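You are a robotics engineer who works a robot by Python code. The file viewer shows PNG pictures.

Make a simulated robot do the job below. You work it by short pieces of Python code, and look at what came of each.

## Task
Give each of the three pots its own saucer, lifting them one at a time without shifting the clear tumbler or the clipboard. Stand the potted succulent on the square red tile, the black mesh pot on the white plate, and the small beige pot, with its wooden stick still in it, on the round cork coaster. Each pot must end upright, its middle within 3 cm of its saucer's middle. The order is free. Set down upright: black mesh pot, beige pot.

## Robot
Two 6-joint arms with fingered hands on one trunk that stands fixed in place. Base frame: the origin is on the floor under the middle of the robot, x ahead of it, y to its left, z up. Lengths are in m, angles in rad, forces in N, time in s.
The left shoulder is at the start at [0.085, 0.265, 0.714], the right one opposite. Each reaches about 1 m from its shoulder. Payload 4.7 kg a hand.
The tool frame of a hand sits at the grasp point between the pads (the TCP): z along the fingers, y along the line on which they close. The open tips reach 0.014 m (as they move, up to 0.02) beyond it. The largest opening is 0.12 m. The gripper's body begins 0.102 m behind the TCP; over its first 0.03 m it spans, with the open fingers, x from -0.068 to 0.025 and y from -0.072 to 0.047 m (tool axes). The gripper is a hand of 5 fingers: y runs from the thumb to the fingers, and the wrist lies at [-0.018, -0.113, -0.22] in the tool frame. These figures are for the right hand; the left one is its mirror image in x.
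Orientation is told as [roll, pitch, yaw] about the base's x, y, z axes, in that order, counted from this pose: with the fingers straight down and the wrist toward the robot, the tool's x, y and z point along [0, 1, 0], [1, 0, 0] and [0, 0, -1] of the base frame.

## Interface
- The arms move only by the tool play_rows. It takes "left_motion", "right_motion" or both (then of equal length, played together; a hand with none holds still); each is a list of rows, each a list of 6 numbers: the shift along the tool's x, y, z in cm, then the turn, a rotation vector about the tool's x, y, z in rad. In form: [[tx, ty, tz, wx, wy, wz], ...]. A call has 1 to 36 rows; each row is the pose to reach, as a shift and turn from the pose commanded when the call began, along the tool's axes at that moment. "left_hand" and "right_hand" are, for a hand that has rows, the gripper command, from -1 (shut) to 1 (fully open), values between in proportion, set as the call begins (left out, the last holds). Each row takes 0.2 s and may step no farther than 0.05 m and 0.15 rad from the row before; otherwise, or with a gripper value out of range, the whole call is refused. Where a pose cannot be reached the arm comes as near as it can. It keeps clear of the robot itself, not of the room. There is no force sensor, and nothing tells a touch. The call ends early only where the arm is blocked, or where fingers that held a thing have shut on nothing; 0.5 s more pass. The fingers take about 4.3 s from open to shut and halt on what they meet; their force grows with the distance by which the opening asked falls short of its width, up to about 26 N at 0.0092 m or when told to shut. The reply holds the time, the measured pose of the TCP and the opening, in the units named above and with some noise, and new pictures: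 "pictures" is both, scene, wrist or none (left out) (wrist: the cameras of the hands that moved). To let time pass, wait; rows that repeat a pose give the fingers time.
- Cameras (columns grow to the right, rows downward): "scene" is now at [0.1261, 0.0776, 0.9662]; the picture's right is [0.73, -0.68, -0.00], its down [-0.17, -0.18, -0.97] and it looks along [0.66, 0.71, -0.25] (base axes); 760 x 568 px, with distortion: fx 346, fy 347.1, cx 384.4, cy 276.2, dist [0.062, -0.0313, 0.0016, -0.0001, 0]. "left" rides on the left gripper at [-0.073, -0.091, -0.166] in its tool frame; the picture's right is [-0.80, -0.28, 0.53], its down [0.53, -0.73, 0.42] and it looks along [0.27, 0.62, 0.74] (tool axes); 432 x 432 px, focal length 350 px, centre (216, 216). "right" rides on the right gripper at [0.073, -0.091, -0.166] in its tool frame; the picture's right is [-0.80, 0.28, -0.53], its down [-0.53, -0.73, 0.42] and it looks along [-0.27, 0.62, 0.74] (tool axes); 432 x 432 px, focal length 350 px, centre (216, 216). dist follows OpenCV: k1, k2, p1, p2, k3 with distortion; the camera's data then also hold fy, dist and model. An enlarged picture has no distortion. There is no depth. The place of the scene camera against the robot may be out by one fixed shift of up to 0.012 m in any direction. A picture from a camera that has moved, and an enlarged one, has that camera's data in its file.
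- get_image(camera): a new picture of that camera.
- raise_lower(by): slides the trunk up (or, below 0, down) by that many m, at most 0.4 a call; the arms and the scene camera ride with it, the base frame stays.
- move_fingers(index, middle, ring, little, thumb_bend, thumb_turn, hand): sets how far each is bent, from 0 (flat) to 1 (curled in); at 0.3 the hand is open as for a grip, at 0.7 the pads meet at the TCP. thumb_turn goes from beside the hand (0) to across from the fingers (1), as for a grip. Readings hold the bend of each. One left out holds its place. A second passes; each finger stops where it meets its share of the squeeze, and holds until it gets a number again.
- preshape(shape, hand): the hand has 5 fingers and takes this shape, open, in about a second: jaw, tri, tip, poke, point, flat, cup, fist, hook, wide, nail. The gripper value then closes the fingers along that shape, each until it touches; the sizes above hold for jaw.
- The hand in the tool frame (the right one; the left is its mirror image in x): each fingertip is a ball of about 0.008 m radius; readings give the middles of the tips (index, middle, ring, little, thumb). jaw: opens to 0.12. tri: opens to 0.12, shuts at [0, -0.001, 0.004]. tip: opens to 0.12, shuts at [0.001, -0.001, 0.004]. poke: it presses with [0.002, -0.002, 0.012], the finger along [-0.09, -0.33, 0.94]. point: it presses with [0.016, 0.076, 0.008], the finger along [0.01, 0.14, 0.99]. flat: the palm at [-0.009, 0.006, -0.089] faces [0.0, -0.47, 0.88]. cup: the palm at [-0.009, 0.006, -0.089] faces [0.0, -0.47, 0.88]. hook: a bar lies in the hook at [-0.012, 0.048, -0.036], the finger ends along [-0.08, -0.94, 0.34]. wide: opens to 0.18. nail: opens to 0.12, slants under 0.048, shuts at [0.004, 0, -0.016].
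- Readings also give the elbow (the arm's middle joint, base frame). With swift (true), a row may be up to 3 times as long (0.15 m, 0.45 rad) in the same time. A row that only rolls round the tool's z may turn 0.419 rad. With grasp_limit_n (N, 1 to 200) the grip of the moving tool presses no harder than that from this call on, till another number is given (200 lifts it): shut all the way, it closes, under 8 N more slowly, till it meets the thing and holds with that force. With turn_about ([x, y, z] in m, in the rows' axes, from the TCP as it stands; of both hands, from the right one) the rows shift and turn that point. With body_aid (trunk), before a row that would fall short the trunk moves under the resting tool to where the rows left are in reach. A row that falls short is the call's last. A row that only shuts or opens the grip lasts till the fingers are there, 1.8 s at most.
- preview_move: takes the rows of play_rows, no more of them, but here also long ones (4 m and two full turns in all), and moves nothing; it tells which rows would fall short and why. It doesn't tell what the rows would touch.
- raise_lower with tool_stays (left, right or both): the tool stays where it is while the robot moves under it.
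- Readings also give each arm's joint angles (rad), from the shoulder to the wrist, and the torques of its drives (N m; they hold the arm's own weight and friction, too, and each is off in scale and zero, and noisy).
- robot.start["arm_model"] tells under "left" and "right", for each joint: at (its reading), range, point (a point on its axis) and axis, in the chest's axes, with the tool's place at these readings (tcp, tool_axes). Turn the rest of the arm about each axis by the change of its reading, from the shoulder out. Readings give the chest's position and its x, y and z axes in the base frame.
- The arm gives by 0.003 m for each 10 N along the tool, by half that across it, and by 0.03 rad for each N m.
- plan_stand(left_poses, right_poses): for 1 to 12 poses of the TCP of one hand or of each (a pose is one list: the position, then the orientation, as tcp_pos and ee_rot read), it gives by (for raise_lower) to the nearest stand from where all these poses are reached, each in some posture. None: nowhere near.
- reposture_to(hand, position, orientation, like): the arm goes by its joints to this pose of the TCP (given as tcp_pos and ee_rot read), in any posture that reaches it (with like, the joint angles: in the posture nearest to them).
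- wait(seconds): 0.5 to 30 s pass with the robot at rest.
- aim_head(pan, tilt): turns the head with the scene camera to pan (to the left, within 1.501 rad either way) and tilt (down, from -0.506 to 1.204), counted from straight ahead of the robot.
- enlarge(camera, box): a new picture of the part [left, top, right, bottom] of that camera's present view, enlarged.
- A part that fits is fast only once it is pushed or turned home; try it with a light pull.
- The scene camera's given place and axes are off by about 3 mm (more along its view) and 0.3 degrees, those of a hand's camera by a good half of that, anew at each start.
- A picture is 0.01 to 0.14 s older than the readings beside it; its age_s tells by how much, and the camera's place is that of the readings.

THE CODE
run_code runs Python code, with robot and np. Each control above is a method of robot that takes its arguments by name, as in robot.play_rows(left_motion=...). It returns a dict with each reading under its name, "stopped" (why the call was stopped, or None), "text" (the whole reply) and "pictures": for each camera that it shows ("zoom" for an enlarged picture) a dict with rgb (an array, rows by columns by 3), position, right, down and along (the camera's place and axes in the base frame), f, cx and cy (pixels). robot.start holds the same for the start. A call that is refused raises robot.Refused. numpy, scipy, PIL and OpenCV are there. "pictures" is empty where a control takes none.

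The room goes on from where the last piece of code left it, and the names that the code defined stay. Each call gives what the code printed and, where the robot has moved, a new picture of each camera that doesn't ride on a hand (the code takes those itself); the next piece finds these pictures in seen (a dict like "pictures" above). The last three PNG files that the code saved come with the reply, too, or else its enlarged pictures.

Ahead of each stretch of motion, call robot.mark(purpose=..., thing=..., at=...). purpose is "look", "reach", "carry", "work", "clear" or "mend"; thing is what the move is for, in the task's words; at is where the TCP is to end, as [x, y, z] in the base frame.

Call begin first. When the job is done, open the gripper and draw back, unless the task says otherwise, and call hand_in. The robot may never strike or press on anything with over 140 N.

Request:
begin()

```text
The code runs in /workdir/runs/start0.
time: 0.0
left_tcp_pos: [0.7066, 0.1001, 0.4267]
left_ee_rot: [0.0, 0.001, 0.001]
left_finger_gap: 0.1197
left_shape: jaw
left_bend: [0.3, 0.3, 0.3, 0.3, 0.3, 0.97]
left_fingertips: [[-0.0072, 0.0677, 0.0041], [0.0133, 0.0685, 0.0049], [0.0331, 0.069, -0.0002], [0.0517, 0.0666, -0.0213], [0.0003, -0.0685, 0.0034]]
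left_joint angles: [0.749, -0.12, 0.0, 1.785, -0.188, -1.857, 0.164]
left_joint torques: [24.76, -0.24, 0.16, 6.33, -0.05, 1.42, -0.22]
left_elbow: [0.3735, 0.1751, 0.4101]
right_tcp_pos: [0.7022, 0.101, 0.9331]
right_ee_rot: [0.001, 0.001, 0.002]
right_finger_gap: 0.1196
right_shape: jaw
right_bend: [0.3, 0.3, 0.3, 0.3, 0.3, 0.97]
right_fingertips: [[0.0066, 0.0677, 0.0041], [-0.0125, 0.0678, 0.0056], [-0.0331, 0.0695, -0.0005], [-0.0512, 0.0674, -0.0216], [0.0002, -0.0693, 0.003]]
right_joint angles: [2.044, 0.007, 0.0, 0.707, 0.188, -2.012, 0.559]
right_joint torques: [27.08, 14.43, -0.17, 4.7, -0.57, 1.06, 0.03]
right_elbow: [0.4377, -0.0749, 0.9069]
trunk travel left (down, up): [-0.185, 0.755]
chest position: [0.0031, 0.0006, 0.7085]
chest axes: [[1.0, 0.0, -0.0049], [0.0, 1.0, -0.0007], [0.0049, 0.0007, 1.0]]
head pan, tilt: [0.822, 0.248]
at 0 s; pictures: scene
```

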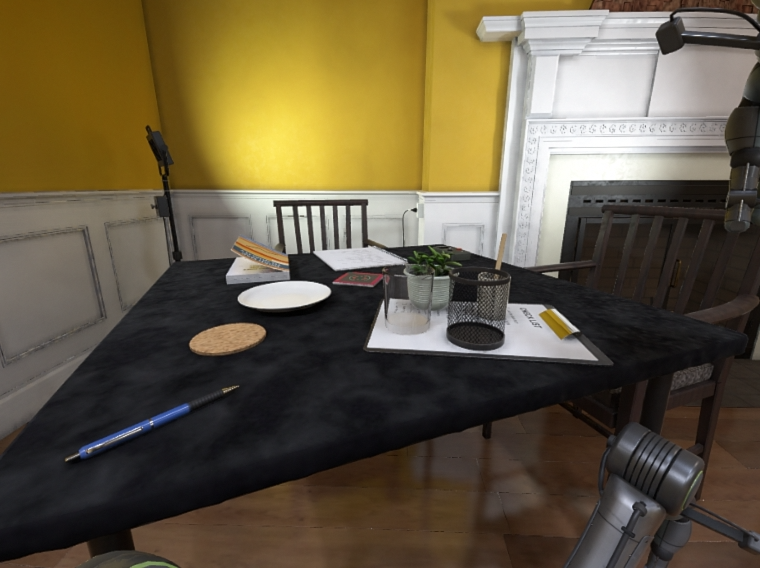

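```python
import json
s=robot.start
for k,v in s.items():
    if k not in('pictures','text'): print(k,v)
p=s['pictures']['scene']
print({k:v for k,v in p.items() if k!='rgb'})
r=robot.enlarge(camera='scene',box=[360,220,540,360])
print({k:v for k,v in r['pictures']['zoom'].items() if k!='rgb'})
r=robot.enlarge(camera='scene',box=[170,210,410,380])
```

```text
stopped None
time 0.0
left_tcp_pos [0.7066, 0.1001, 0.4267]
left_ee_rot [0.0, 0.001, 0.001]
left_finger_gap 0.1197
left_shape jaw
left_bend [0.3, 0.3, 0.3, 0.3, 0.3, 0.97]
left_fingertips [[-0.0072, 0.0677, 0.0041], [0.0133, 0.0685, 0.0049], [0.0331, 0.069, -0.0002], [0.0517, 0.0666, -0.0213], [0.0003, -0.0685, 0.0034]]
left_joint angles [0.749, -0.12, 0.0, 1.785, -0.188, -1.857, 0.164]
left_joint torques [24.76, -0.24, 0.16, 6.33, -0.05, 1.42, -0.22]
left_elbow [0.3735, 0.1751, 0.4101]
right_tcp_pos [0.7022, 0.101, 0.9331]
right_ee_rot [0.001, 0.001, 0.002]
right_finger_gap 0.1196
right_shape jaw
right_bend [0.3, 0.3, 0.3, 0.3, 0.3, 0.97]
right_fingertips [[0.0066, 0.0677, 0.0041], [-0.0125, 0.0678, 0.0056], [-0.0331, 0.0695, -0.0005], [-0.0512, 0.0674, -0.0216], [0.0002, -0.0693, 0.003]]
right_joint angles [2.044, 0.007, 0.0, 0.707, 0.188, -2.012, 0.559]
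right_joint torques [27.08, 14.43, -0.17, 4.7, -0.57, 1.06, 0.03]
right_elbow [0.4377, -0.0749, 0.9069]
trunk travel left (down, up) [-0.185, 0.755]
chest position [0.0031, 0.0006, 0.7085]
chest axes [[1.0, 0.0, -0.0049], [0.0, 1.0, -0.0007], [0.0049, 0.0007, 1.0]]
head pan, tilt [0.822, 0.248]
arm_model {'left': {'at': [0.74892, -0.1199, 0.0, 1.78512, -0.18884, -1.85668, 0.16354], 'range': [[-1.15192, 2.96706], [-0.40143, 2.56563], [0.0, 0.0], [0.03491, 2.51327], [-2.86234, 2.86234], [-2.00713, 2.00713], [-3.00197, 3.00197]], 'point': [[0.0666, 0.1908, 0.0008], [0.0817, 0.2646, 0.0066], [0.1618, 0.24, -0.0903], [0.3724, 0.1763, -0.2952], [0.4577, 0.1526, -0.2312], [0.5861, 0.1179, -0.0538], [0.6196, 0.1179, -0.0975]], 'axis': [[0.0014, -0.9551, -0.2962], [0.7292, -0.2017, 0.6539], [0.0, 0.0, 0.0], [-0.2777, -0.9606, 0.0134], [-0.5795, 0.1564, -0.7998], [-0.1289, -0.9867, -0.0996], [-0.6086, -0.0006, 0.7935]], 'slides': [False, False, False, False, False, False, False], 'tcp': [0.7014, 0.1002, -0.2732], 'tool_axes': [[-0.0003, 1.0, 0.0005], [1.0, 0.0003, 0.0085], [0.0085, 0.0005, -1.0]]}, 'right': {'at': [2.04343, 0.00716, 0.0, 0.70756, 0.18884, -2.01271, 0.55781], 'range': [[-1.15192, 2.96706], [-0.40143, 2.56563], [0.0, 0.0], [0.03491, 2.51327], [-2.86234, 2.86234], [-2.00713, 2.00713], [-3.00197, 3.00197]], 'point': [[0.0666, -0.1918, 0.0005], [0.0863, -0.2578, 0.0316], [0.1953, -0.206, 0.0746], [0.4347, -0.0766, 0.2023], [0.5002, -0.0247, 0.2726], [0.5774, 0.0813, 0.4514], [0.6109, 0.0813, 0.4078]], 'axis': [[-0.0014, -0.9556, 0.2948], [0.4593, -0.2625, -0.8486], [0.0, 0.0, 0.0], [0.2551, -0.8761, 0.4091], [0.3481, 0.478, 0.8064], [0.4199, -0.8486, 0.3217], [0.6088, 0.0005, -0.7934]], 'slides': [False, False, False, False, False, False, False], 'tcp': [0.6928, 0.0993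, 0.2321], 'tool_axes': [[0.0001, 1.0, 0.0007], [1.0, -0.0001, 0.0087], [0.0087, 0.0007, -1.0]]}}
{'position': array([0.1261, 0.0776, 0.9662]), 'right': array([ 0.7327, -0.6805, -0.0031]), 'down': array([-0.1717, -0.1805, -0.9685]), 'along': array([ 0.6585,  0.7102, -0.2491]), 'f': 346.0, 'cx': 384.4, 'cy': 276.2, 'fy': 347.1, 'dist': array([ 0.062 , -0.0313,  0.0016, -0.0001,  0.    ]), 'model': 'radial', 'age_s': 0.016}
{'position': array([0.1261, 0.0776, 0.9662]), 'right': array([ 0.7327, -0.6805, -0.0031]), 'down': array([-0.1717, -0.1805, -0.9685]), 'along': array([ 0.6585,  0.7102, -0.2491]), 'f': 1414.1, 'cx': 115.2, 'cy': 228.6, 'age_s': 0.016}
at 0 s; pictures: 002_zoom.png, 003_zoom.png
```

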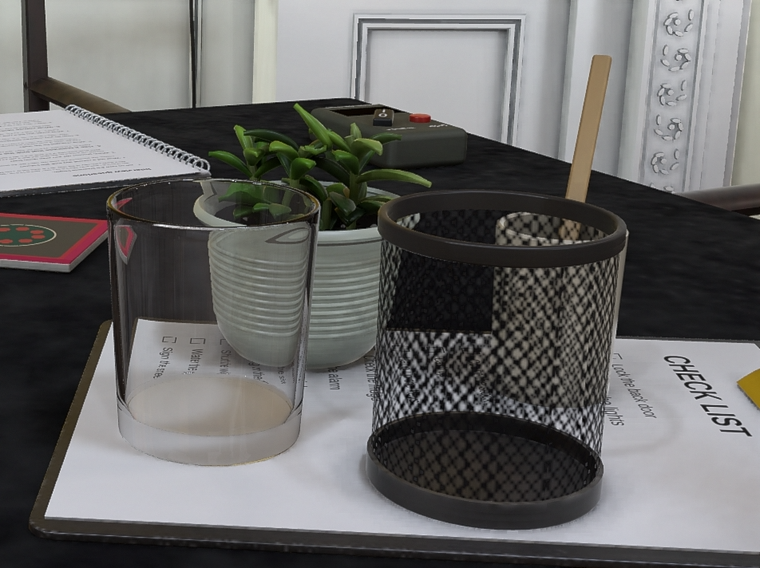

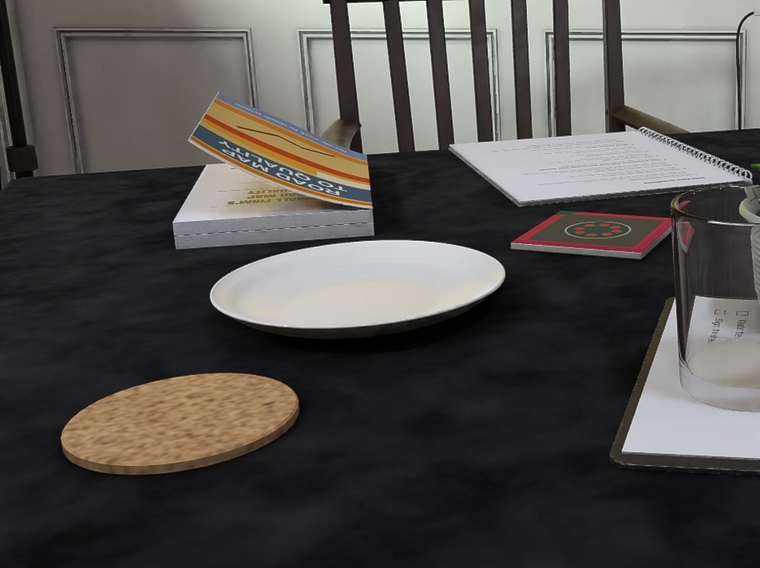

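```python
from PIL import Image
import cv2
from scipy.spatial.transform import Rotation as Rot
V={}
V['s0']=robot.get_image(camera='scene')['pictures']['scene']
V['z0a']=robot.enlarge(camera='scene',box=[360,220,540,360])['pictures']['zoom']
V['z0b']=robot.enlarge(camera='scene',box=[170,210,410,380])['pictures']['zoom']
V['z0c']=robot.enlarge(camera='scene',box=[480,260,660,395])['pictures']['zoom']
V['z0d']=robot.enlarge(camera='scene',box=[300,235,420,325])['pictures']['zoom']
V['l0']=robot.get_image(camera='left')['pictures']['left']
V['r0']=robot.get_image(camera='right')['pictures']['right']
def ray(p,u,v):
    fx=p['f'];fy=p.get('fy',fx)
    if 'dist' in p and p['dist'] is not None:
        K=np.array([[fx,0,p['cx']],[0,fy,p['cy']],[0,0,1]])
        x,y=cv2.undistortPoints(np.array([[[u,v]]],float),K,np.array(p['dist']))[0,0]
    else:
        x=(u-p['cx'])/fx;y=(v-p['cy'])/fy
    d=np.array(p['along'])+x*np.array(p['right'])+y*np.array(p['down'])
    return np.array(p['position']),d/np.linalg.norm(d)
def onz(p,u,v,z):
    o,d=ray(p,u,v);return o+d*(z-o[2])/d[2]
def proj(p,P):
    P=np.atleast_2d(P)-np.array(p['position'])
    c=np.stack([P@p['right'],P@p['down'],P@p['along']],1)
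    fx=p['f'];fy=p.get('fy',fx)
    K=np.array([[fx,0,p['cx']],[0,fy,p['cy']],[0,0,1]])
    d=np.array(p['dist']) if 'dist' in p else np.zeros(5)
    return cv2.projectPoints(c.astype(float),np.zeros(3),np.zeros(3),K,d)[0][:,0]
def tri(*obs):
    A=np.zeros((3,3));b=np.zeros(3)
    for p,u,v in obs:
        o,d=ray(p,u,v);M=np.eye(3)-np.outer(d,d);A+=M;b+=M@o
    X=np.linalg.solve(A,b)
    return X,[np.round(proj(p,X)[0]-[u,v],1) for p,u,v in obs]
np.set_printoptions(precision=4,suppress=True,linewidth=160)
for z in (0.72,0.76,0.80):
    print(z,[onz(V['s0'],u,v,z)[:2] for u,v in [(0,535),(400,425),(745,335),(175,263),(476,336),(228,338),(284,296),(358,279)]])
Image.fromarray(np.hstack([V['l0']['rgb'],V['r0']['rgb']])).save('hands.png')
Image.fromarray(V['z0c']['rgb']).save('c.png')
Image.fromarray(V['z0d']['rgb']).save('d.png')
print({k:v for k,v in V['r0'].items() if k!='rgb'})
print({k:v for k,v in V['l0'].items() if k!='rgb'})
```

```text
0.72 [array([0.0569, 0.4189]), array([0.357 , 0.3029]), array([0.95  , 0.0733]), array([0.3944, 1.3891]), array([0.613, 0.374]), array([0.3039, 0.6567]), array([0.4814, 0.8059]), array([0.7028, 0.8072])]
0.76 [array([0.0682, 0.3635]), array([0.3195, 0.2663]), array([0.8161, 0.074 ]), array([0.3508, 1.176 ]), array([0.5339, 0.3258]), array([0.275 , 0.5626]), array([0.4237, 0.6876]), array([0.6091, 0.6887])]
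0.8 [array([0.0794, 0.308 ]), array([0.282 , 0.2297]), array([0.6823, 0.0747]), array([0.3072, 0.963 ]), array([0.4548, 0.2777]), array([0.2461, 0.4685]), array([0.366 , 0.5692]), array([0.5154, 0.5701])]
{'position': array([0.6121, 0.1732, 1.1003]), 'right': array([ 0.2807, -0.8028,  0.5261]), 'down': array([-0.7327, -0.5333, -0.4229]), 'along': array([ 0.62  , -0.2668, -0.7379]), 'f': 349.5, 'cx': 216.0, 'cy': 216.0, 'age_s': 0.03}
{'position': array([0.6154, 0.0289, 0.5934]), 'right': array([-0.2797, -0.8042, -0.5245]), 'down': array([-0.7333,  0.5316, -0.424 ]), 'along': array([ 0.6198,  0.266 , -0.7384]), 'f': 349.5, 'cx': 216.0, 'cy': 216.0, 'age_s': 0.025}
at 0 s; pictures: hands.png, c.png, d.png
```

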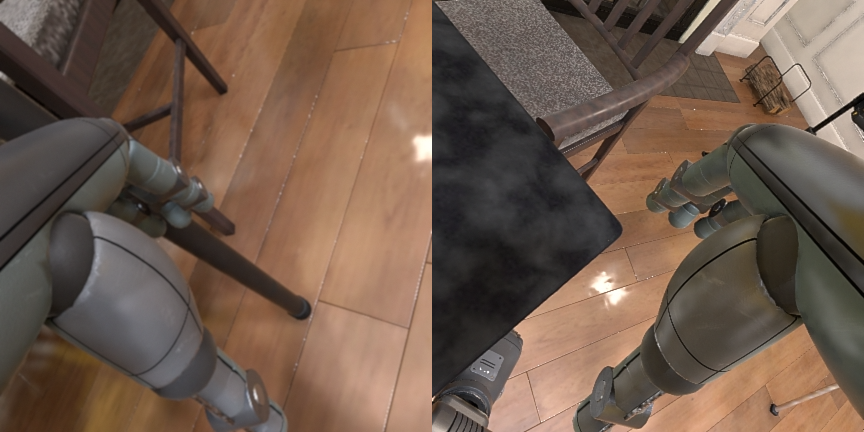

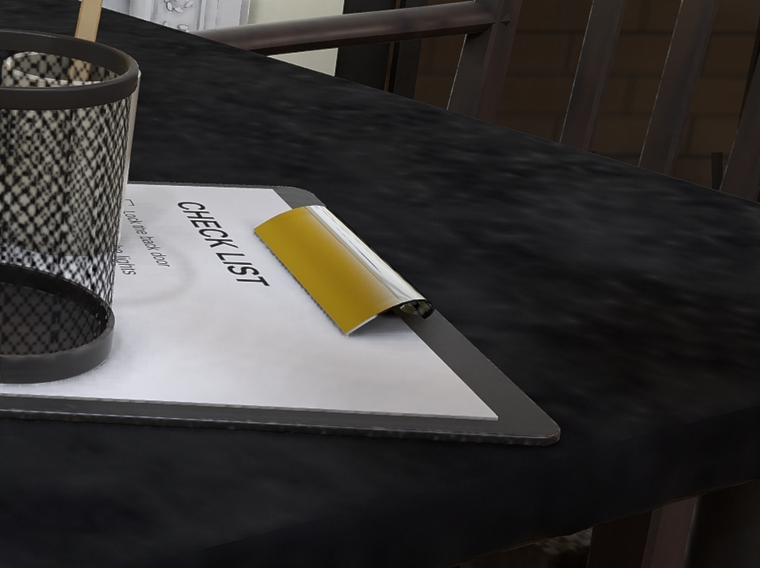

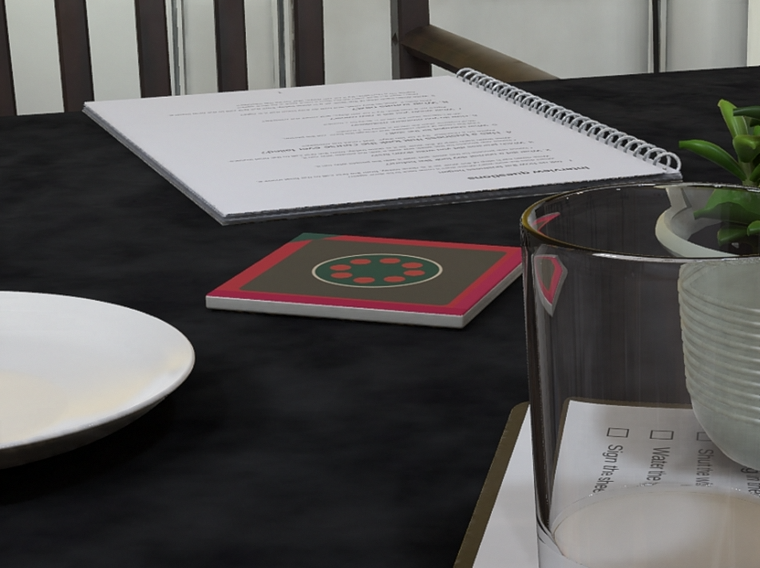

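```python
V['z0e']=robot.enlarge(camera='scene',box=[640,290,760,380])['pictures']['zoom']
im=(255*(V['z0e']['rgb']/255.)**0.5).astype(np.uint8)
Image.fromarray(im).save('c.png')
im=(255*(V['s0']['rgb']/255.)**0.5).astype(np.uint8)
Image.fromarray(im).resize((1520,1136),Image.LANCZOS).save('d.png')
print(tri((V['s0'],746,335),(V['r0'],189,230)))
for z in (0.74,0.75,0.76):
    print(z,[onz(V['r0'],u,v,z)[:2] for u,v in [(0,394),(90,321),(185,238),(189,230),(100,110),(8,5)]])
    print(z,[onz(V['s0'],u,v,z)[:2] for u,v in [(0,535),(400,425),(745,335),(175,263),(476,336),(228,338),(284,296),(358,279)]])
```

```text
(array([0.8658, 0.0725, 0.7456]), [array([0.1, 0. ]), array([-0.1, -0. ])])
0.74 [array([0.6328, 0.1613]), array([0.7141, 0.1262]), array([0.8559, 0.0714]), array([0.8698, 0.0708]), array([0.9562, 0.2473]), array([1.0175, 0.4145])]
0.74 [array([0.0625, 0.3912]), array([0.3383, 0.2846]), array([0.883 , 0.0736]), array([0.3726, 1.2826]), array([0.5735, 0.3499]), array([0.2895, 0.6096]), array([0.4525, 0.7467]), array([0.656, 0.748])]
0.75 [array([0.6322, 0.1616]), array([0.7113, 0.1275]), array([0.8492, 0.0742]), array([0.8627, 0.0736]), array([0.9467, 0.2453]), array([1.0062, 0.4078])]
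0.75 [array([0.0654, 0.3773]), array([0.3289, 0.2754]), array([0.8496, 0.0738]), array([0.3617, 1.2293]), array([0.5537, 0.3379]), array([0.2822, 0.5861]), array([0.4381, 0.7171]), array([0.6325, 0.7183])]
0.76 [array([0.6316, 0.162 ]), array([0.7085, 0.1288]), array([0.8424, 0.0771]), array([0.8555, 0.0765]), array([0.9371, 0.2432]), array([0.995 , 0.4011])]
0.76 [array([0.0682, 0.3635]), array([0.3195, 0.2663]), array([0.8161, 0.074 ]), array([0.3508, 1.176 ]), array([0.5339, 0.3258]), array([0.275 , 0.5626]), array([0.4237, 0.6876]), array([0.6091, 0.6887])]
at 0 s; pictures: c.png, d.png
```

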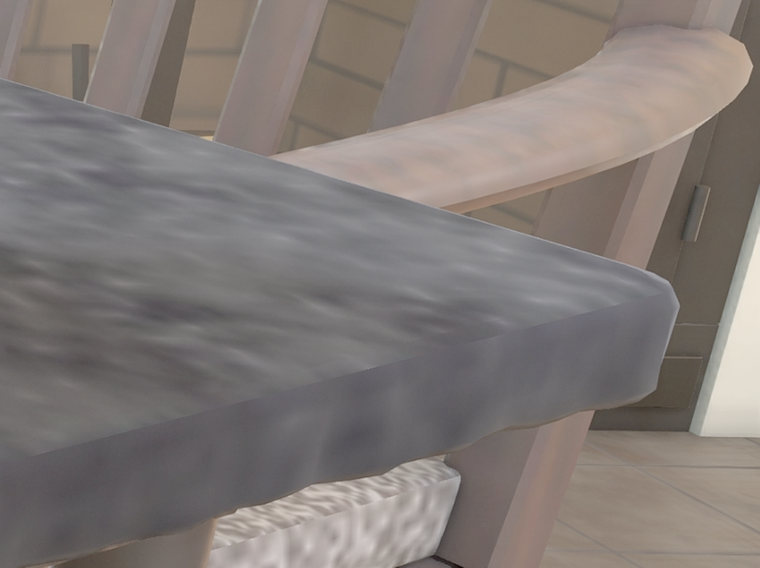

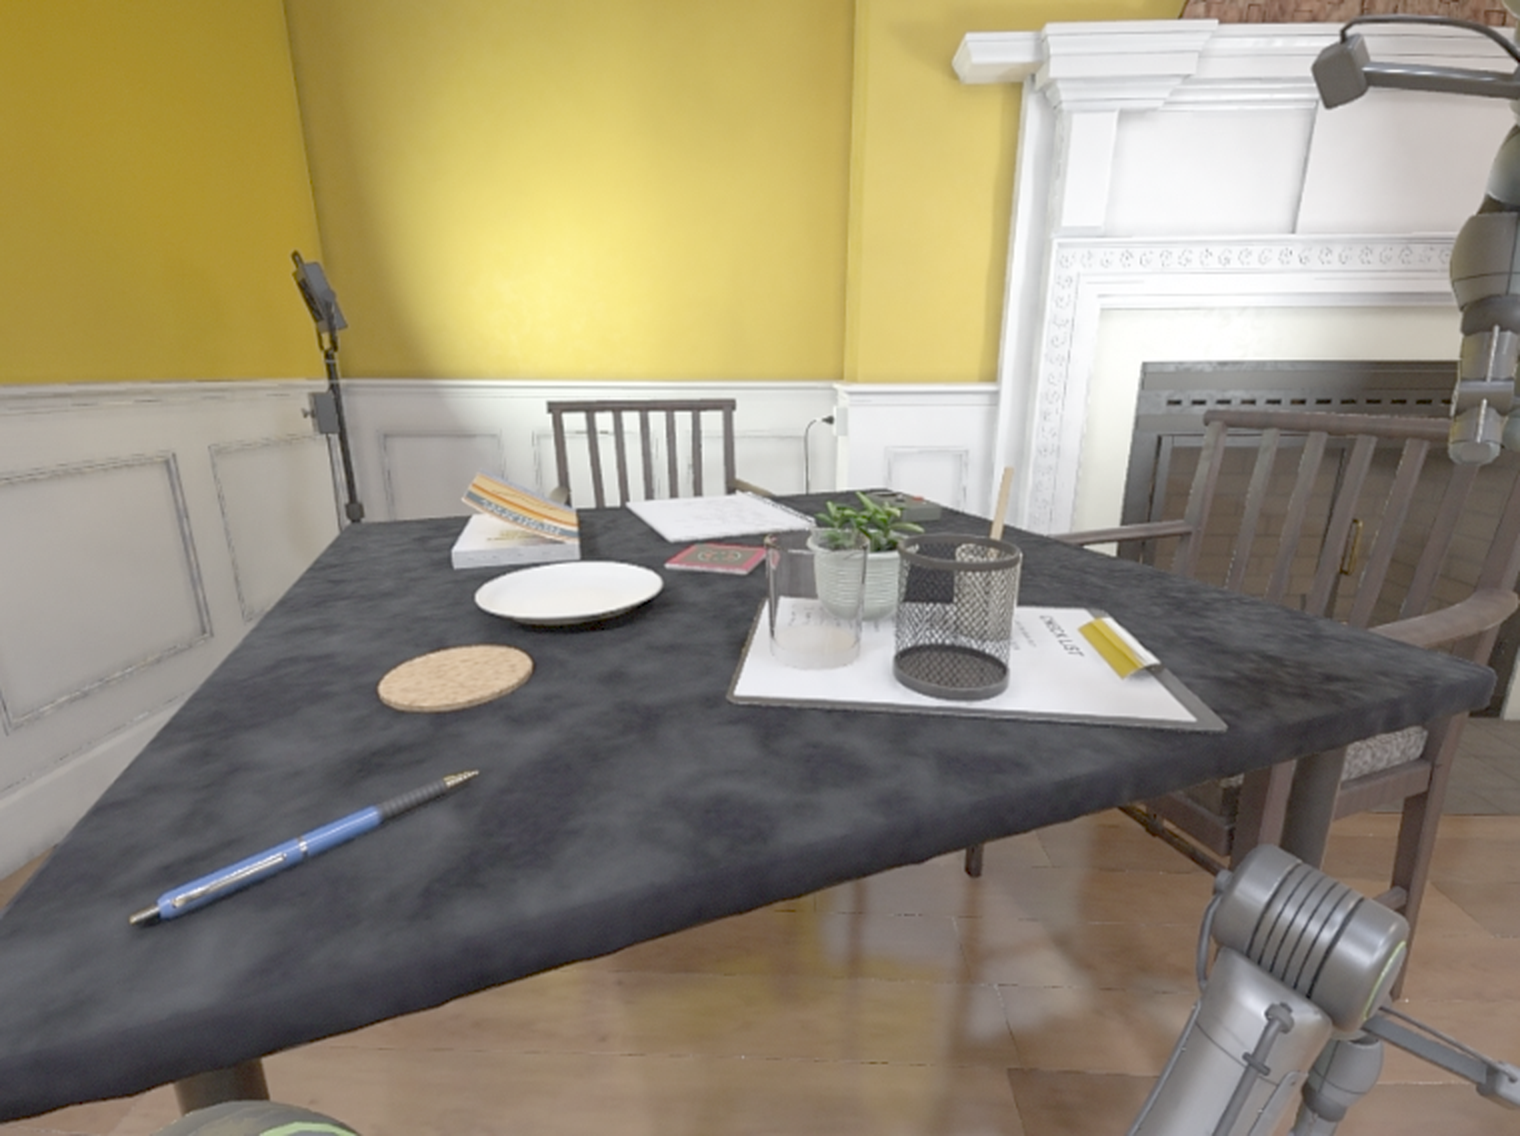

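```python
ZT=0.745
za=V['z0a']
def circ(p,pts,z):
    P=np.array([onz(p,u,v,z)[:2] for u,v in pts])
    A=np.c_[2*P,np.ones(len(P))];b=(P**2).sum(1)
    s=np.linalg.lstsq(A,b,rcond=None)[0];r=np.sqrt(s[2]+s[0]**2+s[1]**2)
    return s[:2],r,np.abs(np.linalg.norm(P-s[:2],axis=1)-r).max()
print('mesh base',circ(za,[(367,472),(400,508),(450,524),(510,529),(570,520),(603,495)],ZT+.004))
for h in (.09,.10,.11): print('mesh top',h,circ(za,[(378,214),(420,195),(500,190),(580,200),(627,226),(590,245),(510,249),(420,236)],ZT+.004+h))
print('tumbler base',circ(za,[(119,430),(150,456),(210,465),(270,458),(299,435)],ZT+.004))
for h in (.09,.10,.11): print('tumbler top',h,circ(za,[(107,202),(150,182),(210,178),(280,184),(320,204),(280,224),(210,228),(140,221)],ZT+.004+h))
print('succ front',onz(za,310,369,ZT+.004),'beige front',onz(za,555,410,ZT+.004))
AM=robot.start['arm_model']
R0=np.array([[0,1,0],[1,0,0],[0,0,-1.]]).T
def rpy2R(r): return Rot.from_euler('xyz',r).as_matrix()@R0
def R2rpy(R): return Rot.from_matrix(R@R0.T).as_euler('xyz')
def fk(q,chest,side='left',CA=None):
    m=AM[side];R=np.eye(3);t=np.zeros(3);pts=[]
    for i in range(7):
        a=np.array(m['axis'][i]);p=np.array(m['point'][i])
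        pts.append(R@p+t)
        if np.linalg.norm(a)<.5: continue
        Ri=Rot.from_rotvec(a/np.linalg.norm(a)*(q[i]-m['at'][i])).as_matrix()
        t=R@(p-Ri@p)+t;R=R@Ri
    P=R@np.array(m['tcp'])+t;T=R@np.array(m['tool_axes']).T
    if CA is None: CA=np.array(robot.start['chest axes']).T
    return CA@P+chest,CA@T,np.array(pts)@CA.T+chest
from scipy.optimize import least_squares
def ik(P,R,chest,q0,side='left'):
    m=AM[side];idx=[0,1,3,4,5,6]
    lo=np.array(m['range'])[idx,0];hi=np.array(m['range'])[idx,1]
    def f(x):
        q=np.zeros(7);q[idx]=x
        p,T,_=fk(q,chest,side)
        return np.r_[p-P,0.3*Rot.from_matrix(T@R.T).as_rotvec()]
    s=least_squares(f,np.clip(np.array(q0)[idx],lo+1e-4,hi-1e-4),bounds=(lo,hi),xtol=1e-6,ftol=1e-6)
    q=np.zeros(7);q[idx]=s.x
    return q,np.linalg.norm(s.fun)
ch0=np.array(robot.start['chest position'])
print(fk(robot.start['left_joint angles'],ch0))
print(fk(robot.start['right_joint angles'],ch0,'right'))
```

```text
mesh base (array([0.5483, 0.337 ]), np.float64(0.041590072433447485), np.float64(0.0008416362075349959))
mesh top 0.09 (array([0.5783, 0.3538]), np.float64(0.045145006779354374), np.float64(0.002040858834984484))
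mesh top 0.1 (array([0.5428, 0.3321]), np.float64(0.04159587102625656), np.float64(0.001880413958015234))
mesh top 0.11 (array([0.5072, 0.3103]), np.float64(0.03804673527316579), np.float64(0.001719969081053964))
tumbler base (array([0.51  , 0.4374]), np.float64(0.03576772237059383), np.float64(0.00039185026406636514))
tumbler top 0.09 (array([0.5191, 0.4453]), np.float64(0.04210607752119049), np.float64(0.0007713832962475548))
tumbler top 0.1 (array([0.4882, 0.4164]), np.float64(0.03879585130097318), np.float64(0.0007107399553515498))
tumbler top 0.11 (array([0.4573, 0.3875]), np.float64(0.035485625080754125), np.float64(0.0006500966144493345))
succ front [0.5926 0.4537 0.749 ] beige front [0.6277 0.3535 0.749 ]
(array([0.7031, 0.1003, 0.4318]), array([[ 0.0001,  1.    ,  0.0031],
       [ 1.    , -0.0001, -0.001 ],
       [-0.001 ,  0.0031, -1.    ]]), array([[0.0697, 0.1914, 0.7088],
       [0.0848, 0.2652, 0.7145],
       [0.1645, 0.2405, 0.6172],
       [0.3741, 0.1766, 0.4114],
       [0.4597, 0.153 , 0.475 ],
       [0.589 , 0.1184, 0.6518],
       [0.6222, 0.1183, 0.6079]]))
(array([0.6971, 0.1002, 0.9374]), array([[ 0.0014,  1.    ,  0.0048],
       [ 1.    , -0.0014,  0.0005],
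       [ 0.0005,  0.0048, -1.    ]]), array([[ 0.0697, -0.1912,  0.7088],
       [ 0.0895, -0.2572,  0.7399],
       [ 0.1987, -0.2053,  0.7823],
       [ 0.4386, -0.0757,  0.9089],
       [ 0.5045, -0.0238,  0.9788],
       [ 0.5826,  0.0824,  1.1572],
       [ 0.6159,  0.0824,  1.1134]]))
at 0 s; pictures: none, as the robot has not moved
```

```python
nE=np.array([-0.361,-0.932]);cE=np.array([0.865,0.072])
q0=np.array(robot.start['left_joint angles'])
for P in ([0.66,-0.03,0.43],[0.62,-0.02,0.43],[0.60,0.0,0.42],[0.58,0.02,0.40]):
    q,e=ik(np.array(P),R0,ch0,q0);p,T,pts=fk(q,ch0)
    lf=p+T@[0.068,0.086,0]
    print(P,q,round(e,4),'elbow',pts[3],'edge dist elbow,wrist,little',[(round(float((x[:2]-cE)@nE),3)) for x in (pts[3],pts[5],lf)])
for dz in (0.4,0.5,0.6,0.7):
    ch=ch0+[0,0,dz];print('dz',dz)
    for nm,P,yaw in [('mesh',[.548,.337,.83],-.5),('meshup',[.548,.337,.98],-.5),('beige',[.65,.366,.81],0),('succ',[.62,.475,.81],.5),('coaster',[.285,.6,.81],.8),('coasterup',[.285,.6,.95],.8),('plate',[.445,.73,.83],.6),('tile',[.645,.73,.81],.6)]:
        q,e=ik(np.array(P),rpy2R([0,0,yaw]),ch,q0);p,T,pts=fk(q,ch)
        print('  ',nm,q.round(2),round(e,4),'elbow',pts[3].round(3))
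```

```text
[0.66, -0.03, 0.43] [ 0.7671 -0.4014  0.      1.7055 -0.4419 -1.8136  0.1551] 0.0184 elbow [0.3349 0.0646 0.4305] edge dist elbow,wrist,little [0.198, 0.173, 0.063]
[0.62, -0.02, 0.43] [ 0.7184 -0.4014  0.      1.8331 -0.4235 -1.9057  0.0981] 0.0363 elbow [0.3234 0.0683 0.4184] edge dist elbow,wrist,little [0.199, 0.157, 0.057]
[0.6, 0.0, 0.42] [ 0.652  -0.4014  0.      1.9271 -0.4242 -1.9278  0.0426] 0.0381 elbow [0.3069 0.0731 0.4029] edge dist elbow,wrist,little [0.2, 0.142, 0.044]
[0.58, 0.02, 0.4] [ 0.5644 -0.4014  0.      2.009  -0.4154 -1.9193 -0.0114] 0.04 elbow [0.2834 0.079  0.384 ] edge dist elbow,wrist,little [0.203, 0.128, 0.031]
dz 0.4
   mesh [ 0.38  0.76  0.    2.2   0.98 -1.68  0.16] 0.0 elbow [0.251 0.55  0.84 ]
   meshup [ 0.69  0.97  0.    2.2   1.28 -1.8   0.39] 0.0 elbow [0.322 0.588 0.963]
   beige [ 0.5   0.57  0.    1.97  0.52 -1.76  0.34] 0.0 elbow [0.307 0.477 0.816]
   succ [ 0.42  0.74  0.    1.99  0.41 -1.82  0.75] 0.0 elbow [0.266 0.541 0.841]
   coaster [-0.88  1.93  0.    2.51  0.3  -1.21  2.27] 0.05 elbow [0.092 0.675 1.234]
   coasterup [-0.14  1.93  0.    2.51  1.11 -1.58  1.85] 0.1184 elbow [0.102 0.667 1.256]
   plate [-0.61  1.92  0.    1.83  0.98 -0.56  1.34] 0.0172 elbow [0.096 0.673 1.238]
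   tile [ 0.41  1.09  0.    1.38  0.73 -1.31  0.54] 0.0 elbow [0.227 0.635 0.95 ]
dz 0.5
   mesh [ 0.23  0.61  0.    2.11  0.81 -1.56 -0.05] 0.0 elbow [0.198 0.505 0.876]
   meshup [ 0.48  0.84  0.    2.22  1.08 -1.72  0.26] 0.0 elbow [0.276 0.568 0.979]
   beige [ 0.37  0.46  0.    1.87  0.39 -1.55  0.23] 0.0 elbow [0.26  0.445 0.866]
   succ [ 0.3   0.61  0.    1.89  0.26 -1.62  0.67] 0.0 elbow [0.226 0.504 0.886]
   coaster [-0.81  1.51  0.    2.38  0.26 -1.11  1.85] 0.0 elbow [-0.034  0.684  1.21 ]
   coasterup [-0.71  1.94  0.    2.51  0.52 -1.27  2.15] 0.0761 elbow [0.099 0.672 1.341]
   plate [-0.35  1.44  0.    1.8   0.81 -0.84  1.02] 0.0 elbow [0.03  0.69  1.153]
   tile [ 0.35  0.97  0.    1.27  0.63 -1.15  0.5 ] 0.0 elbow [0.223 0.608 0.998]
dz 0.6
   mesh [ 0.12  0.47  0.    1.95  0.69 -1.39 -0.25] 0.0 elbow [0.155 0.459 0.935]
   meshup [ 0.3   0.68  0.    2.16  0.89 -1.63  0.06] 0.0 elbow [0.224 0.528 1.005]
   beige [ 0.28  0.37  0.    1.7   0.31 -1.31  0.13] 0.0 elbow [0.224 0.414 0.936]
   succ [ 0.22  0.49  0.    1.72  0.15 -1.38  0.61] 0.0 elbow [0.196 0.465 0.949]
   coaster [-0.63  1.    0.    2.19  0.19 -1.13  1.36] 0.0 elbow [-0.11   0.613  1.125]
   coasterup [-1.03  1.92  0.    2.43  0.12 -1.05  2.37] 0.0104 elbow [0.085 0.676 1.429]
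   plate [-0.25  1.13  0.    1.66  0.66 -0.87  0.82] 0.0 elbow [0.025 0.653 1.129]
   tile [ 0.35  0.84  0.    1.07  0.55 -0.96  0.42] 0.0 elbow [0.232 0.574 1.056]
dz 0.7
   mesh [ 0.07  0.37  0.    1.72  0.65 -1.19 -0.45] 0.0 elbow [0.132 0.42  1.013]
   meshup [ 0.17  0.54  0.    2.04  0.74 -1.48 -0.15] 0.0 elbow [0.174 0.481 1.052]
   beige [ 0.24  0.3   0.    1.46  0.28 -1.05  0.04] 0.0 elbow [0.209 0.387 1.021]
   succ [ 0.19  0.4   0.    1.48  0.06 -1.11  0.58] 0.0 elbow [0.184 0.43  1.029]
   coaster [-0.55  0.73  0.    1.95  0.08 -0.98  1.14] 0.0 elbow [-0.118  0.539  1.133]
   coasterup [-0.67  1.16  0.    2.28  0.23 -1.16  1.5 ] 0.0 elbow [-0.093  0.645  1.282]
   plate [-0.17  0.91  0.    1.44  0.56 -0.76  0.64] 0.0 elbow [0.038 0.605 1.148]
   tile [ 0.42  0.72  0.    0.72  0.54 -0.69  0.27] 0.0 elbow [0.267 0.534 1.135]
at 0 s; pictures: none, as the robot has not moved
```

```python
from scipy.spatial.transform import Slerp
CMD={'P':np.array(robot.start['left_tcp_pos']),'R':rpy2R(robot.start['left_ee_rot'])}
LAST={'r':robot.start}
def path(wps,vmax=0.035,wmax=0.11,blend=0.04,vend=0.008,acc=0.012,start=None):
    # wps: list of (P,R); rounded corners, smooth speed
    P0,Rs0=start if start is not None else (CMD['P'],CMD['R'])
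    Ps=[np.array(P0,float)]+[np.array(w[0],float) for w in wps];Rs=Rot.from_matrix([Rs0]+[w[1] for w in wps])
    L=[max(np.linalg.norm(Ps[i+1]-Ps[i]),(Rs[i+1]*Rs[i].inv()).magnitude()*vmax/wmax,1e-5) for i in range(len(wps))]
    S=np.r_[0,np.cumsum(L)];sl=Slerp(S,Rs);Ps=np.array(Ps)
    def at(s):
        b=min(blend,s,S[-1]-s);ss=np.clip(s+np.linspace(-b,b,11),0,S[-1])
        return np.array([np.interp(ss,S,Ps[:,k]).mean() for k in range(3)]),sl(ss).mean().as_matrix()
    g=np.linspace(0,S[-1],400)
    v=np.minimum(vmax,np.sqrt(vend**2*0.25+2*acc*np.minimum(g,S[-1]-g)))
    t=np.r_[0,np.cumsum(np.diff(g)/(0.5*(v[1:]+v[:-1])))]
    n=int(np.ceil(t[-1]))
    return [at(np.interp(t[-1]*(i+1)/n,t,g)) for i in range(n)]
def rows_of(poses):
    return [list(map(float,np.r_[100*CMD['R'].T@(P-CMD['P']),Rot.from_matrix(CMD['R'].T@R).as_rotvec()])) for P,R in poses]
def show(r):
    LAST['r']=r
    print('t',r['time'],'stopped',r['stopped'])
    for k in ('left_tcp_pos','left_ee_rot','left_finger_gap','left_bend','left_fingertips','left_joint angles','left_joint torques','left_elbow','chest position'): print(' ',k,r.get(k))
    print('  cmd',CMD['P'],R2rpy(CMD['R']))
def play(poses,**kw):
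    r=robot.play_rows(left_motion=rows_of(poses),**kw)
    if r['stopped'] is None and np.linalg.norm(np.array(r['left_tcp_pos'])-poses[-1][0])<0.01:
        CMD['P'],CMD['R']=poses[-1]
    else:
        print(r['text']);CMD['P']=np.array(r['left_tcp_pos']);CMD['R']=rpy2R(r['left_ee_rot'])
    show(r);return r
def prev(poses): print(robot.preview_move(left_motion=rows_of(poses))['text'])
Pt=np.array([0.675,-0.015,0.43]);Rt=rpy2R([0,0,-0.2])
ps=path([(Pt,Rt)]);print(len(ps));prev(ps)
q,e=ik(Pt,Rt,ch0,q0);p,T,pts=fk(q,ch0);lf=p+T@[0.068,0.086,0]
print(q,e,[(round(float((x[:2]-cE)@nE),3)) for x in (pts[3],pts[5],lf)])
```

```text
6
left hand would fall short: row 3, 4, 5, 6 (row 3: the arm would meet the robot's body; short by 0.008 m and 0.017 rad; no clear posture reaches the last pose from here; it does with the tool turned by [-0.14, 0.227, 0.0] rad about the base axes; with body_aid the robot looks for a place from which the rows are in reach)
left fingertips at the last pose, as now bent (base frame): [[0.739, -0.035, 0.428], [0.743, -0.015, 0.427], [0.748, 0.004, 0.432], [0.749, 0.022, 0.454], [0.606, -0.001, 0.429]]
[ 0.7505 -0.3569  0.      1.7316 -0.305  -1.7893  0.0043] 1.1218084565515808e-07 [0.18, 0.151, 0.068]
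at 0 s; pictures: scene
```

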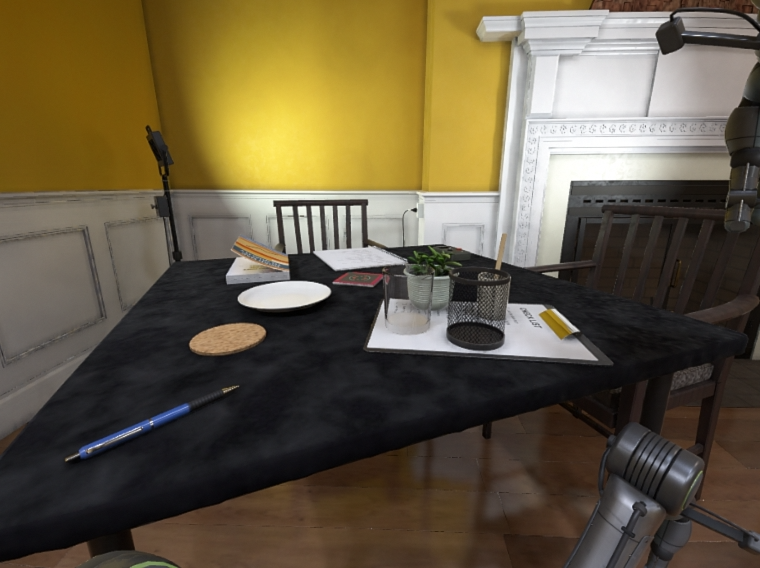

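```python
WL=np.array([0.018,-0.113,-0.22])
for W,rp in [([0.59,0.095,0.65],[0,0,-0.6]),([0.60,0.085,0.68],[0,0,-0.6]),([0.60,0.07,0.70],[0,0,-0.6]),([0.59,0.10,0.65],[-0.15,0,-0.5])]:
    Rt=rpy2R(rp);Pt=np.array(W)-Rt@WL
    ps=path([(Pt,Rt)]);print(Pt,len(ps));prev(ps)
    q,e=ik(Pt,Rt,ch0,q0);p,T,pts=fk(q,ch0)
    print(q,e,[(round(float((x[:2]-cE)@nE),3)) for x in (pts[3],pts[5],p+T@[0.068,0.086,0],p+T@[0.068,0.0,-.1])])
```

```text
[0.6731 0.0163 0.43  ] 8
every row is in reach
left fingertips at the last pose, as now bent (base frame): [[0.724, -0.027, 0.428], [0.735, -0.011, 0.427], [0.747, 0.005, 0.432], [0.756, 0.021, 0.454], [0.615, 0.056, 0.429]]
[ 0.7577 -0.1725  0.      1.7564  0.1302 -1.8495 -0.222 ] 2.8018100971263318e-08 [0.102, 0.078, 0.075, 0.055]
[0.6831 0.0063 0.46  ] 8
every row is in reach
left fingertips at the last pose, as now bent (base frame): [[0.734, -0.037, 0.458], [0.745, -0.021, 0.457], [0.757, -0.005, 0.462], [0.766, 0.011, 0.484], [0.625, 0.046, 0.459]]
[ 0.8329 -0.1607  0.      1.7226  0.1481 -1.8776 -0.1806] 3.943017282050807e-10 [0.096, 0.084, 0.08, 0.061]
[ 0.6831 -0.0087  0.48  ] 8
every row is in reach
left fingertips at the last pose, as now bent (base frame): [[0.734, -0.052, 0.478], [0.745, -0.036, 0.477], [0.757, -0.02, 0.482], [0.766, -0.004, 0.504], [0.625, 0.031, 0.479]]
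[ 0.878  -0.1781  0.      1.7089  0.135  -1.9013 -0.1583] 2.420147302347077e-13 [0.104, 0.098, 0.094, 0.075]
[0.6649 0.0014 0.4352] 8
every row is in reach
left fingertips at the last pose, as now bent (base frame): [[0.719, -0.037, 0.434], [0.729, -0.02, 0.43], [0.74, -0.003, 0.432], [0.748, 0.017, 0.451], [0.603, 0.035, 0.434]]
[ 0.7555 -0.1615  0.      1.7622  0.2042 -1.8532 -0.0329] 3.5185706770993847e-10 [0.097, 0.073, 0.083, 0.057]
at 0 s; pictures: scene
```

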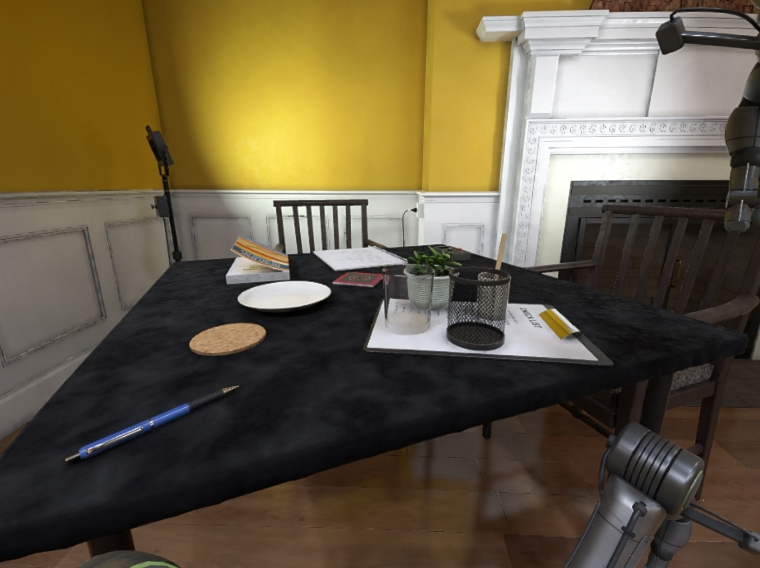

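```python
Rt=rpy2R([0,0,-0.5]);Pt=np.array([0.60,0.07,0.70])-Rt@WL
robot.mark(purpose='reach',thing='black mesh pot (bring the left hand out from under the table edge)',at=list(map(float,Pt)))
r=play(path([(Pt,Rt)]))
```

```text
t 2.5 stopped None
  left_tcp_pos [0.6896, 0.0012, 0.4813]
  left_ee_rot [0.001, 0.0, -0.496]
  left_finger_gap 0.1197
  left_bend [0.3, 0.3, 0.3, 0.3, 0.3, 0.97]
  left_fingertips [[-0.0072, 0.0677, 0.0041], [0.0133, 0.0685, 0.0049], [0.0331, 0.069, -0.0002], [0.0517, 0.0666, -0.0213], [0.0003, -0.0685, 0.0034]]
  left_joint angles [0.878, -0.185, 0.0, 1.73, 0.061, -1.909, -0.099]
  left_joint torques [26.12, -1.11, 0.22, 6.06, 0.25, 1.34, -0.18]
  left_elbow [0.3998, 0.1394, 0.4507]
  chest position [0.0032, 0.0004, 0.7085]
  cmd [0.6905 0.     0.48  ] [ 0.   0.  -0.5]
at 3 s; pictures: scene
```

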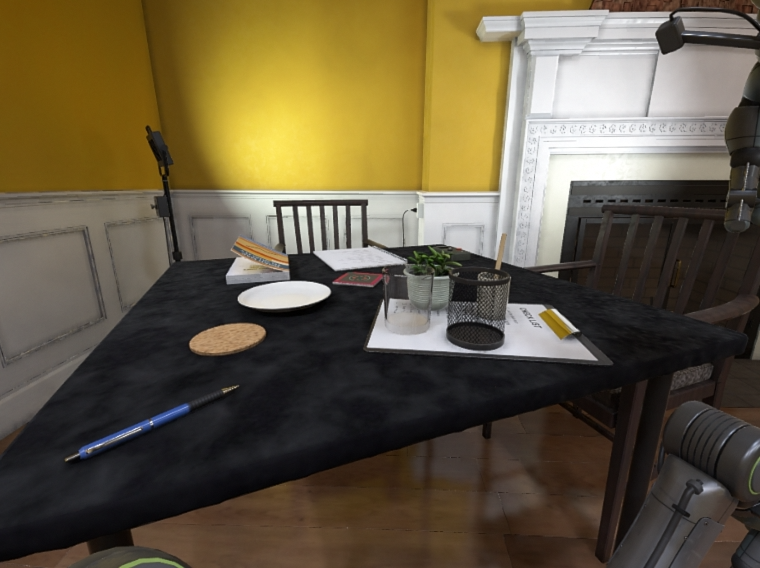

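```python
robot.mark(purpose='reach',thing='black mesh pot (raise the arm above the table top)',at=[0.69,0.0,1.10])
r=robot.raise_lower(by=0.31);CMD['P']=CMD['P']+[0,0,0.31];show(r)
V['s1']=robot.get_image(camera='scene')['pictures']['scene']
def zoom_at(P,half,cam='scene',base=None):
    b=base or robot.get_image(camera=cam)['pictures'][cam]
    H,W=b['rgb'].shape[:2]
    u,v=proj(b,np.array(P,float))[0];hv=half*H/W
    u=np.clip(u,half,W-half);v=np.clip(v,hv,H-hv)
    return robot.enlarge(camera=cam,box=[int(u-half),int(v-hv),int(u+half),int(v+hv)])['pictures']['zoom']
V['z1a']=zoom_at([.585,.405,.81],85)
V['z1b']=zoom_at([.44,.69,.75],115)
print(V['s1']['position'])
```

```text
t 6.8 stopped None
  left_tcp_pos [0.6901, 0.0006, 0.7904]
  left_ee_rot [0.001, 0.0, -0.496]
  left_finger_gap 0.1197
  left_bend [0.3, 0.3, 0.3, 0.3, 0.3, 0.97]
  left_fingertips [[-0.0072, 0.0677, 0.0041], [0.0133, 0.0685, 0.0049], [0.0331, 0.069, -0.0002], [0.0517, 0.0666, -0.0213], [0.0003, -0.0685, 0.0034]]
  left_joint angles [0.874, -0.187, 0.0, 1.733, 0.058, -1.911, -0.101]
  left_joint torques [26.01, -1.22, 0.32, 5.98, 0.22, 1.33, -0.2]
  left_elbow [0.3966, 0.1374, 0.761]
  chest position [0.0052, 0.0007, 1.018]
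  cmd [0.6905 0.     0.79  ] [ 0.   0.  -0.5]
[0.1277 0.0775 1.2762]
at 7 s; pictures: scene, 024_zoom.png, 026_zoom.png
```

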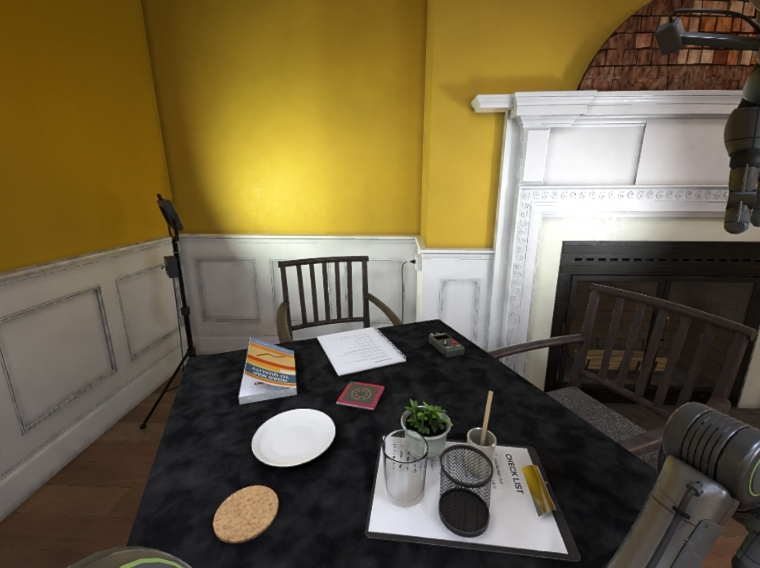

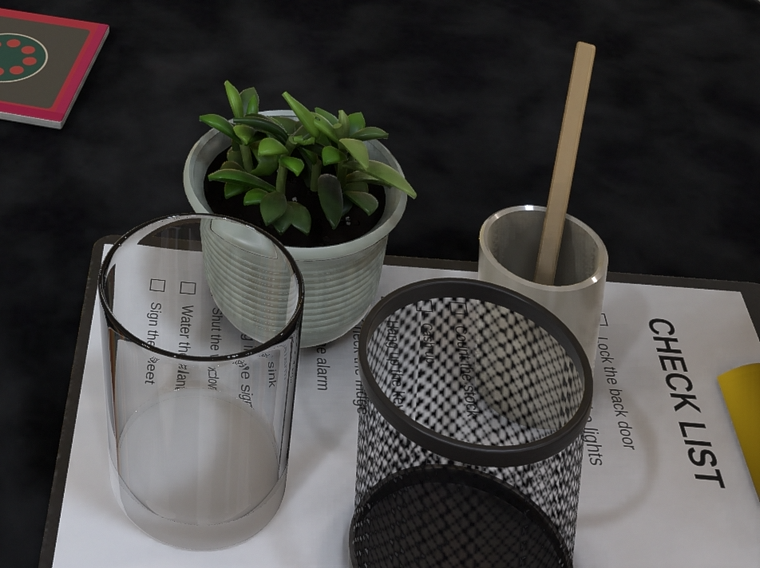

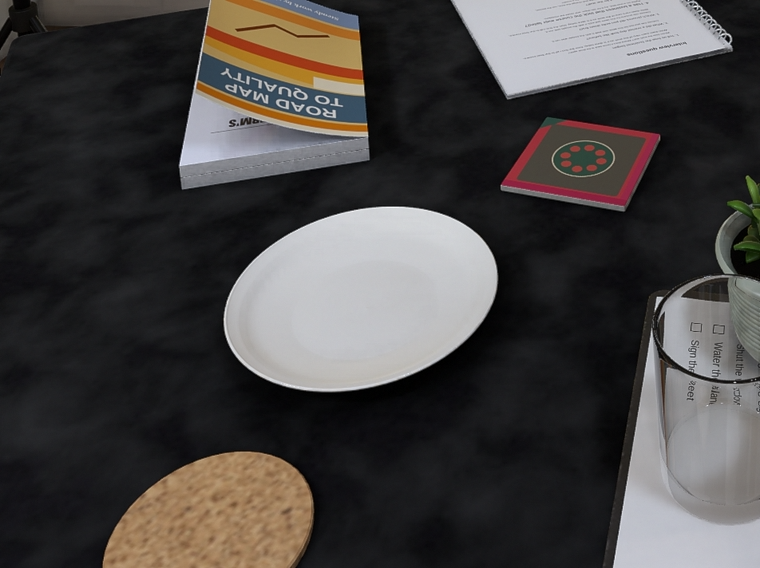

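```python
V['z1c']=zoom_at([.285,.6,.75],65)
r=robot.raise_lower(by=0.30);CMD['P']=CMD['P']+[0,0,0.30]
robot.mark(purpose='look',thing='the three pots and their saucers',at=list(map(float,CMD['P'])))
r=robot.aim_head(pan=0.85,tilt=0.9);show(r)
V['s2']=r['pictures']['scene']
V['z2a']=zoom_at([.585,.405,.81],65)
V['z2b']=zoom_at([.44,.69,.75],115)
print(V['s2']['position'])
```

```text
t 12.8 stopped None
  left_tcp_pos [0.6896, 0.0007, 1.0909]
  left_ee_rot [0.001, 0.0, -0.496]
  left_finger_gap 0.1197
  left_bend [0.3, 0.3, 0.3, 0.3, 0.3, 0.97]
  left_fingertips [[-0.0072, 0.0677, 0.0041], [0.0133, 0.0685, 0.0049], [0.0331, 0.069, -0.0002], [0.0517, 0.0666, -0.0213], [0.0003, -0.0685, 0.0034]]
  left_joint angles [0.874, -0.19, 0.0, 1.738, 0.054, -1.915, -0.101]
  left_joint torques [25.63, -0.5, 0.26, 5.73, 0.31, 1.43, -0.22]
  left_elbow [0.3957, 0.1371, 1.0619]
  chest position [0.0066, 0.0002, 1.3188]
  cmd [0.6905 0.     1.09  ] [ 0.   0.  -0.5]
[0.1122 0.0632 1.5131]
at 13 s; pictures: scene, 029_zoom.png, 033_zoom.png, 035_zoom.png
```

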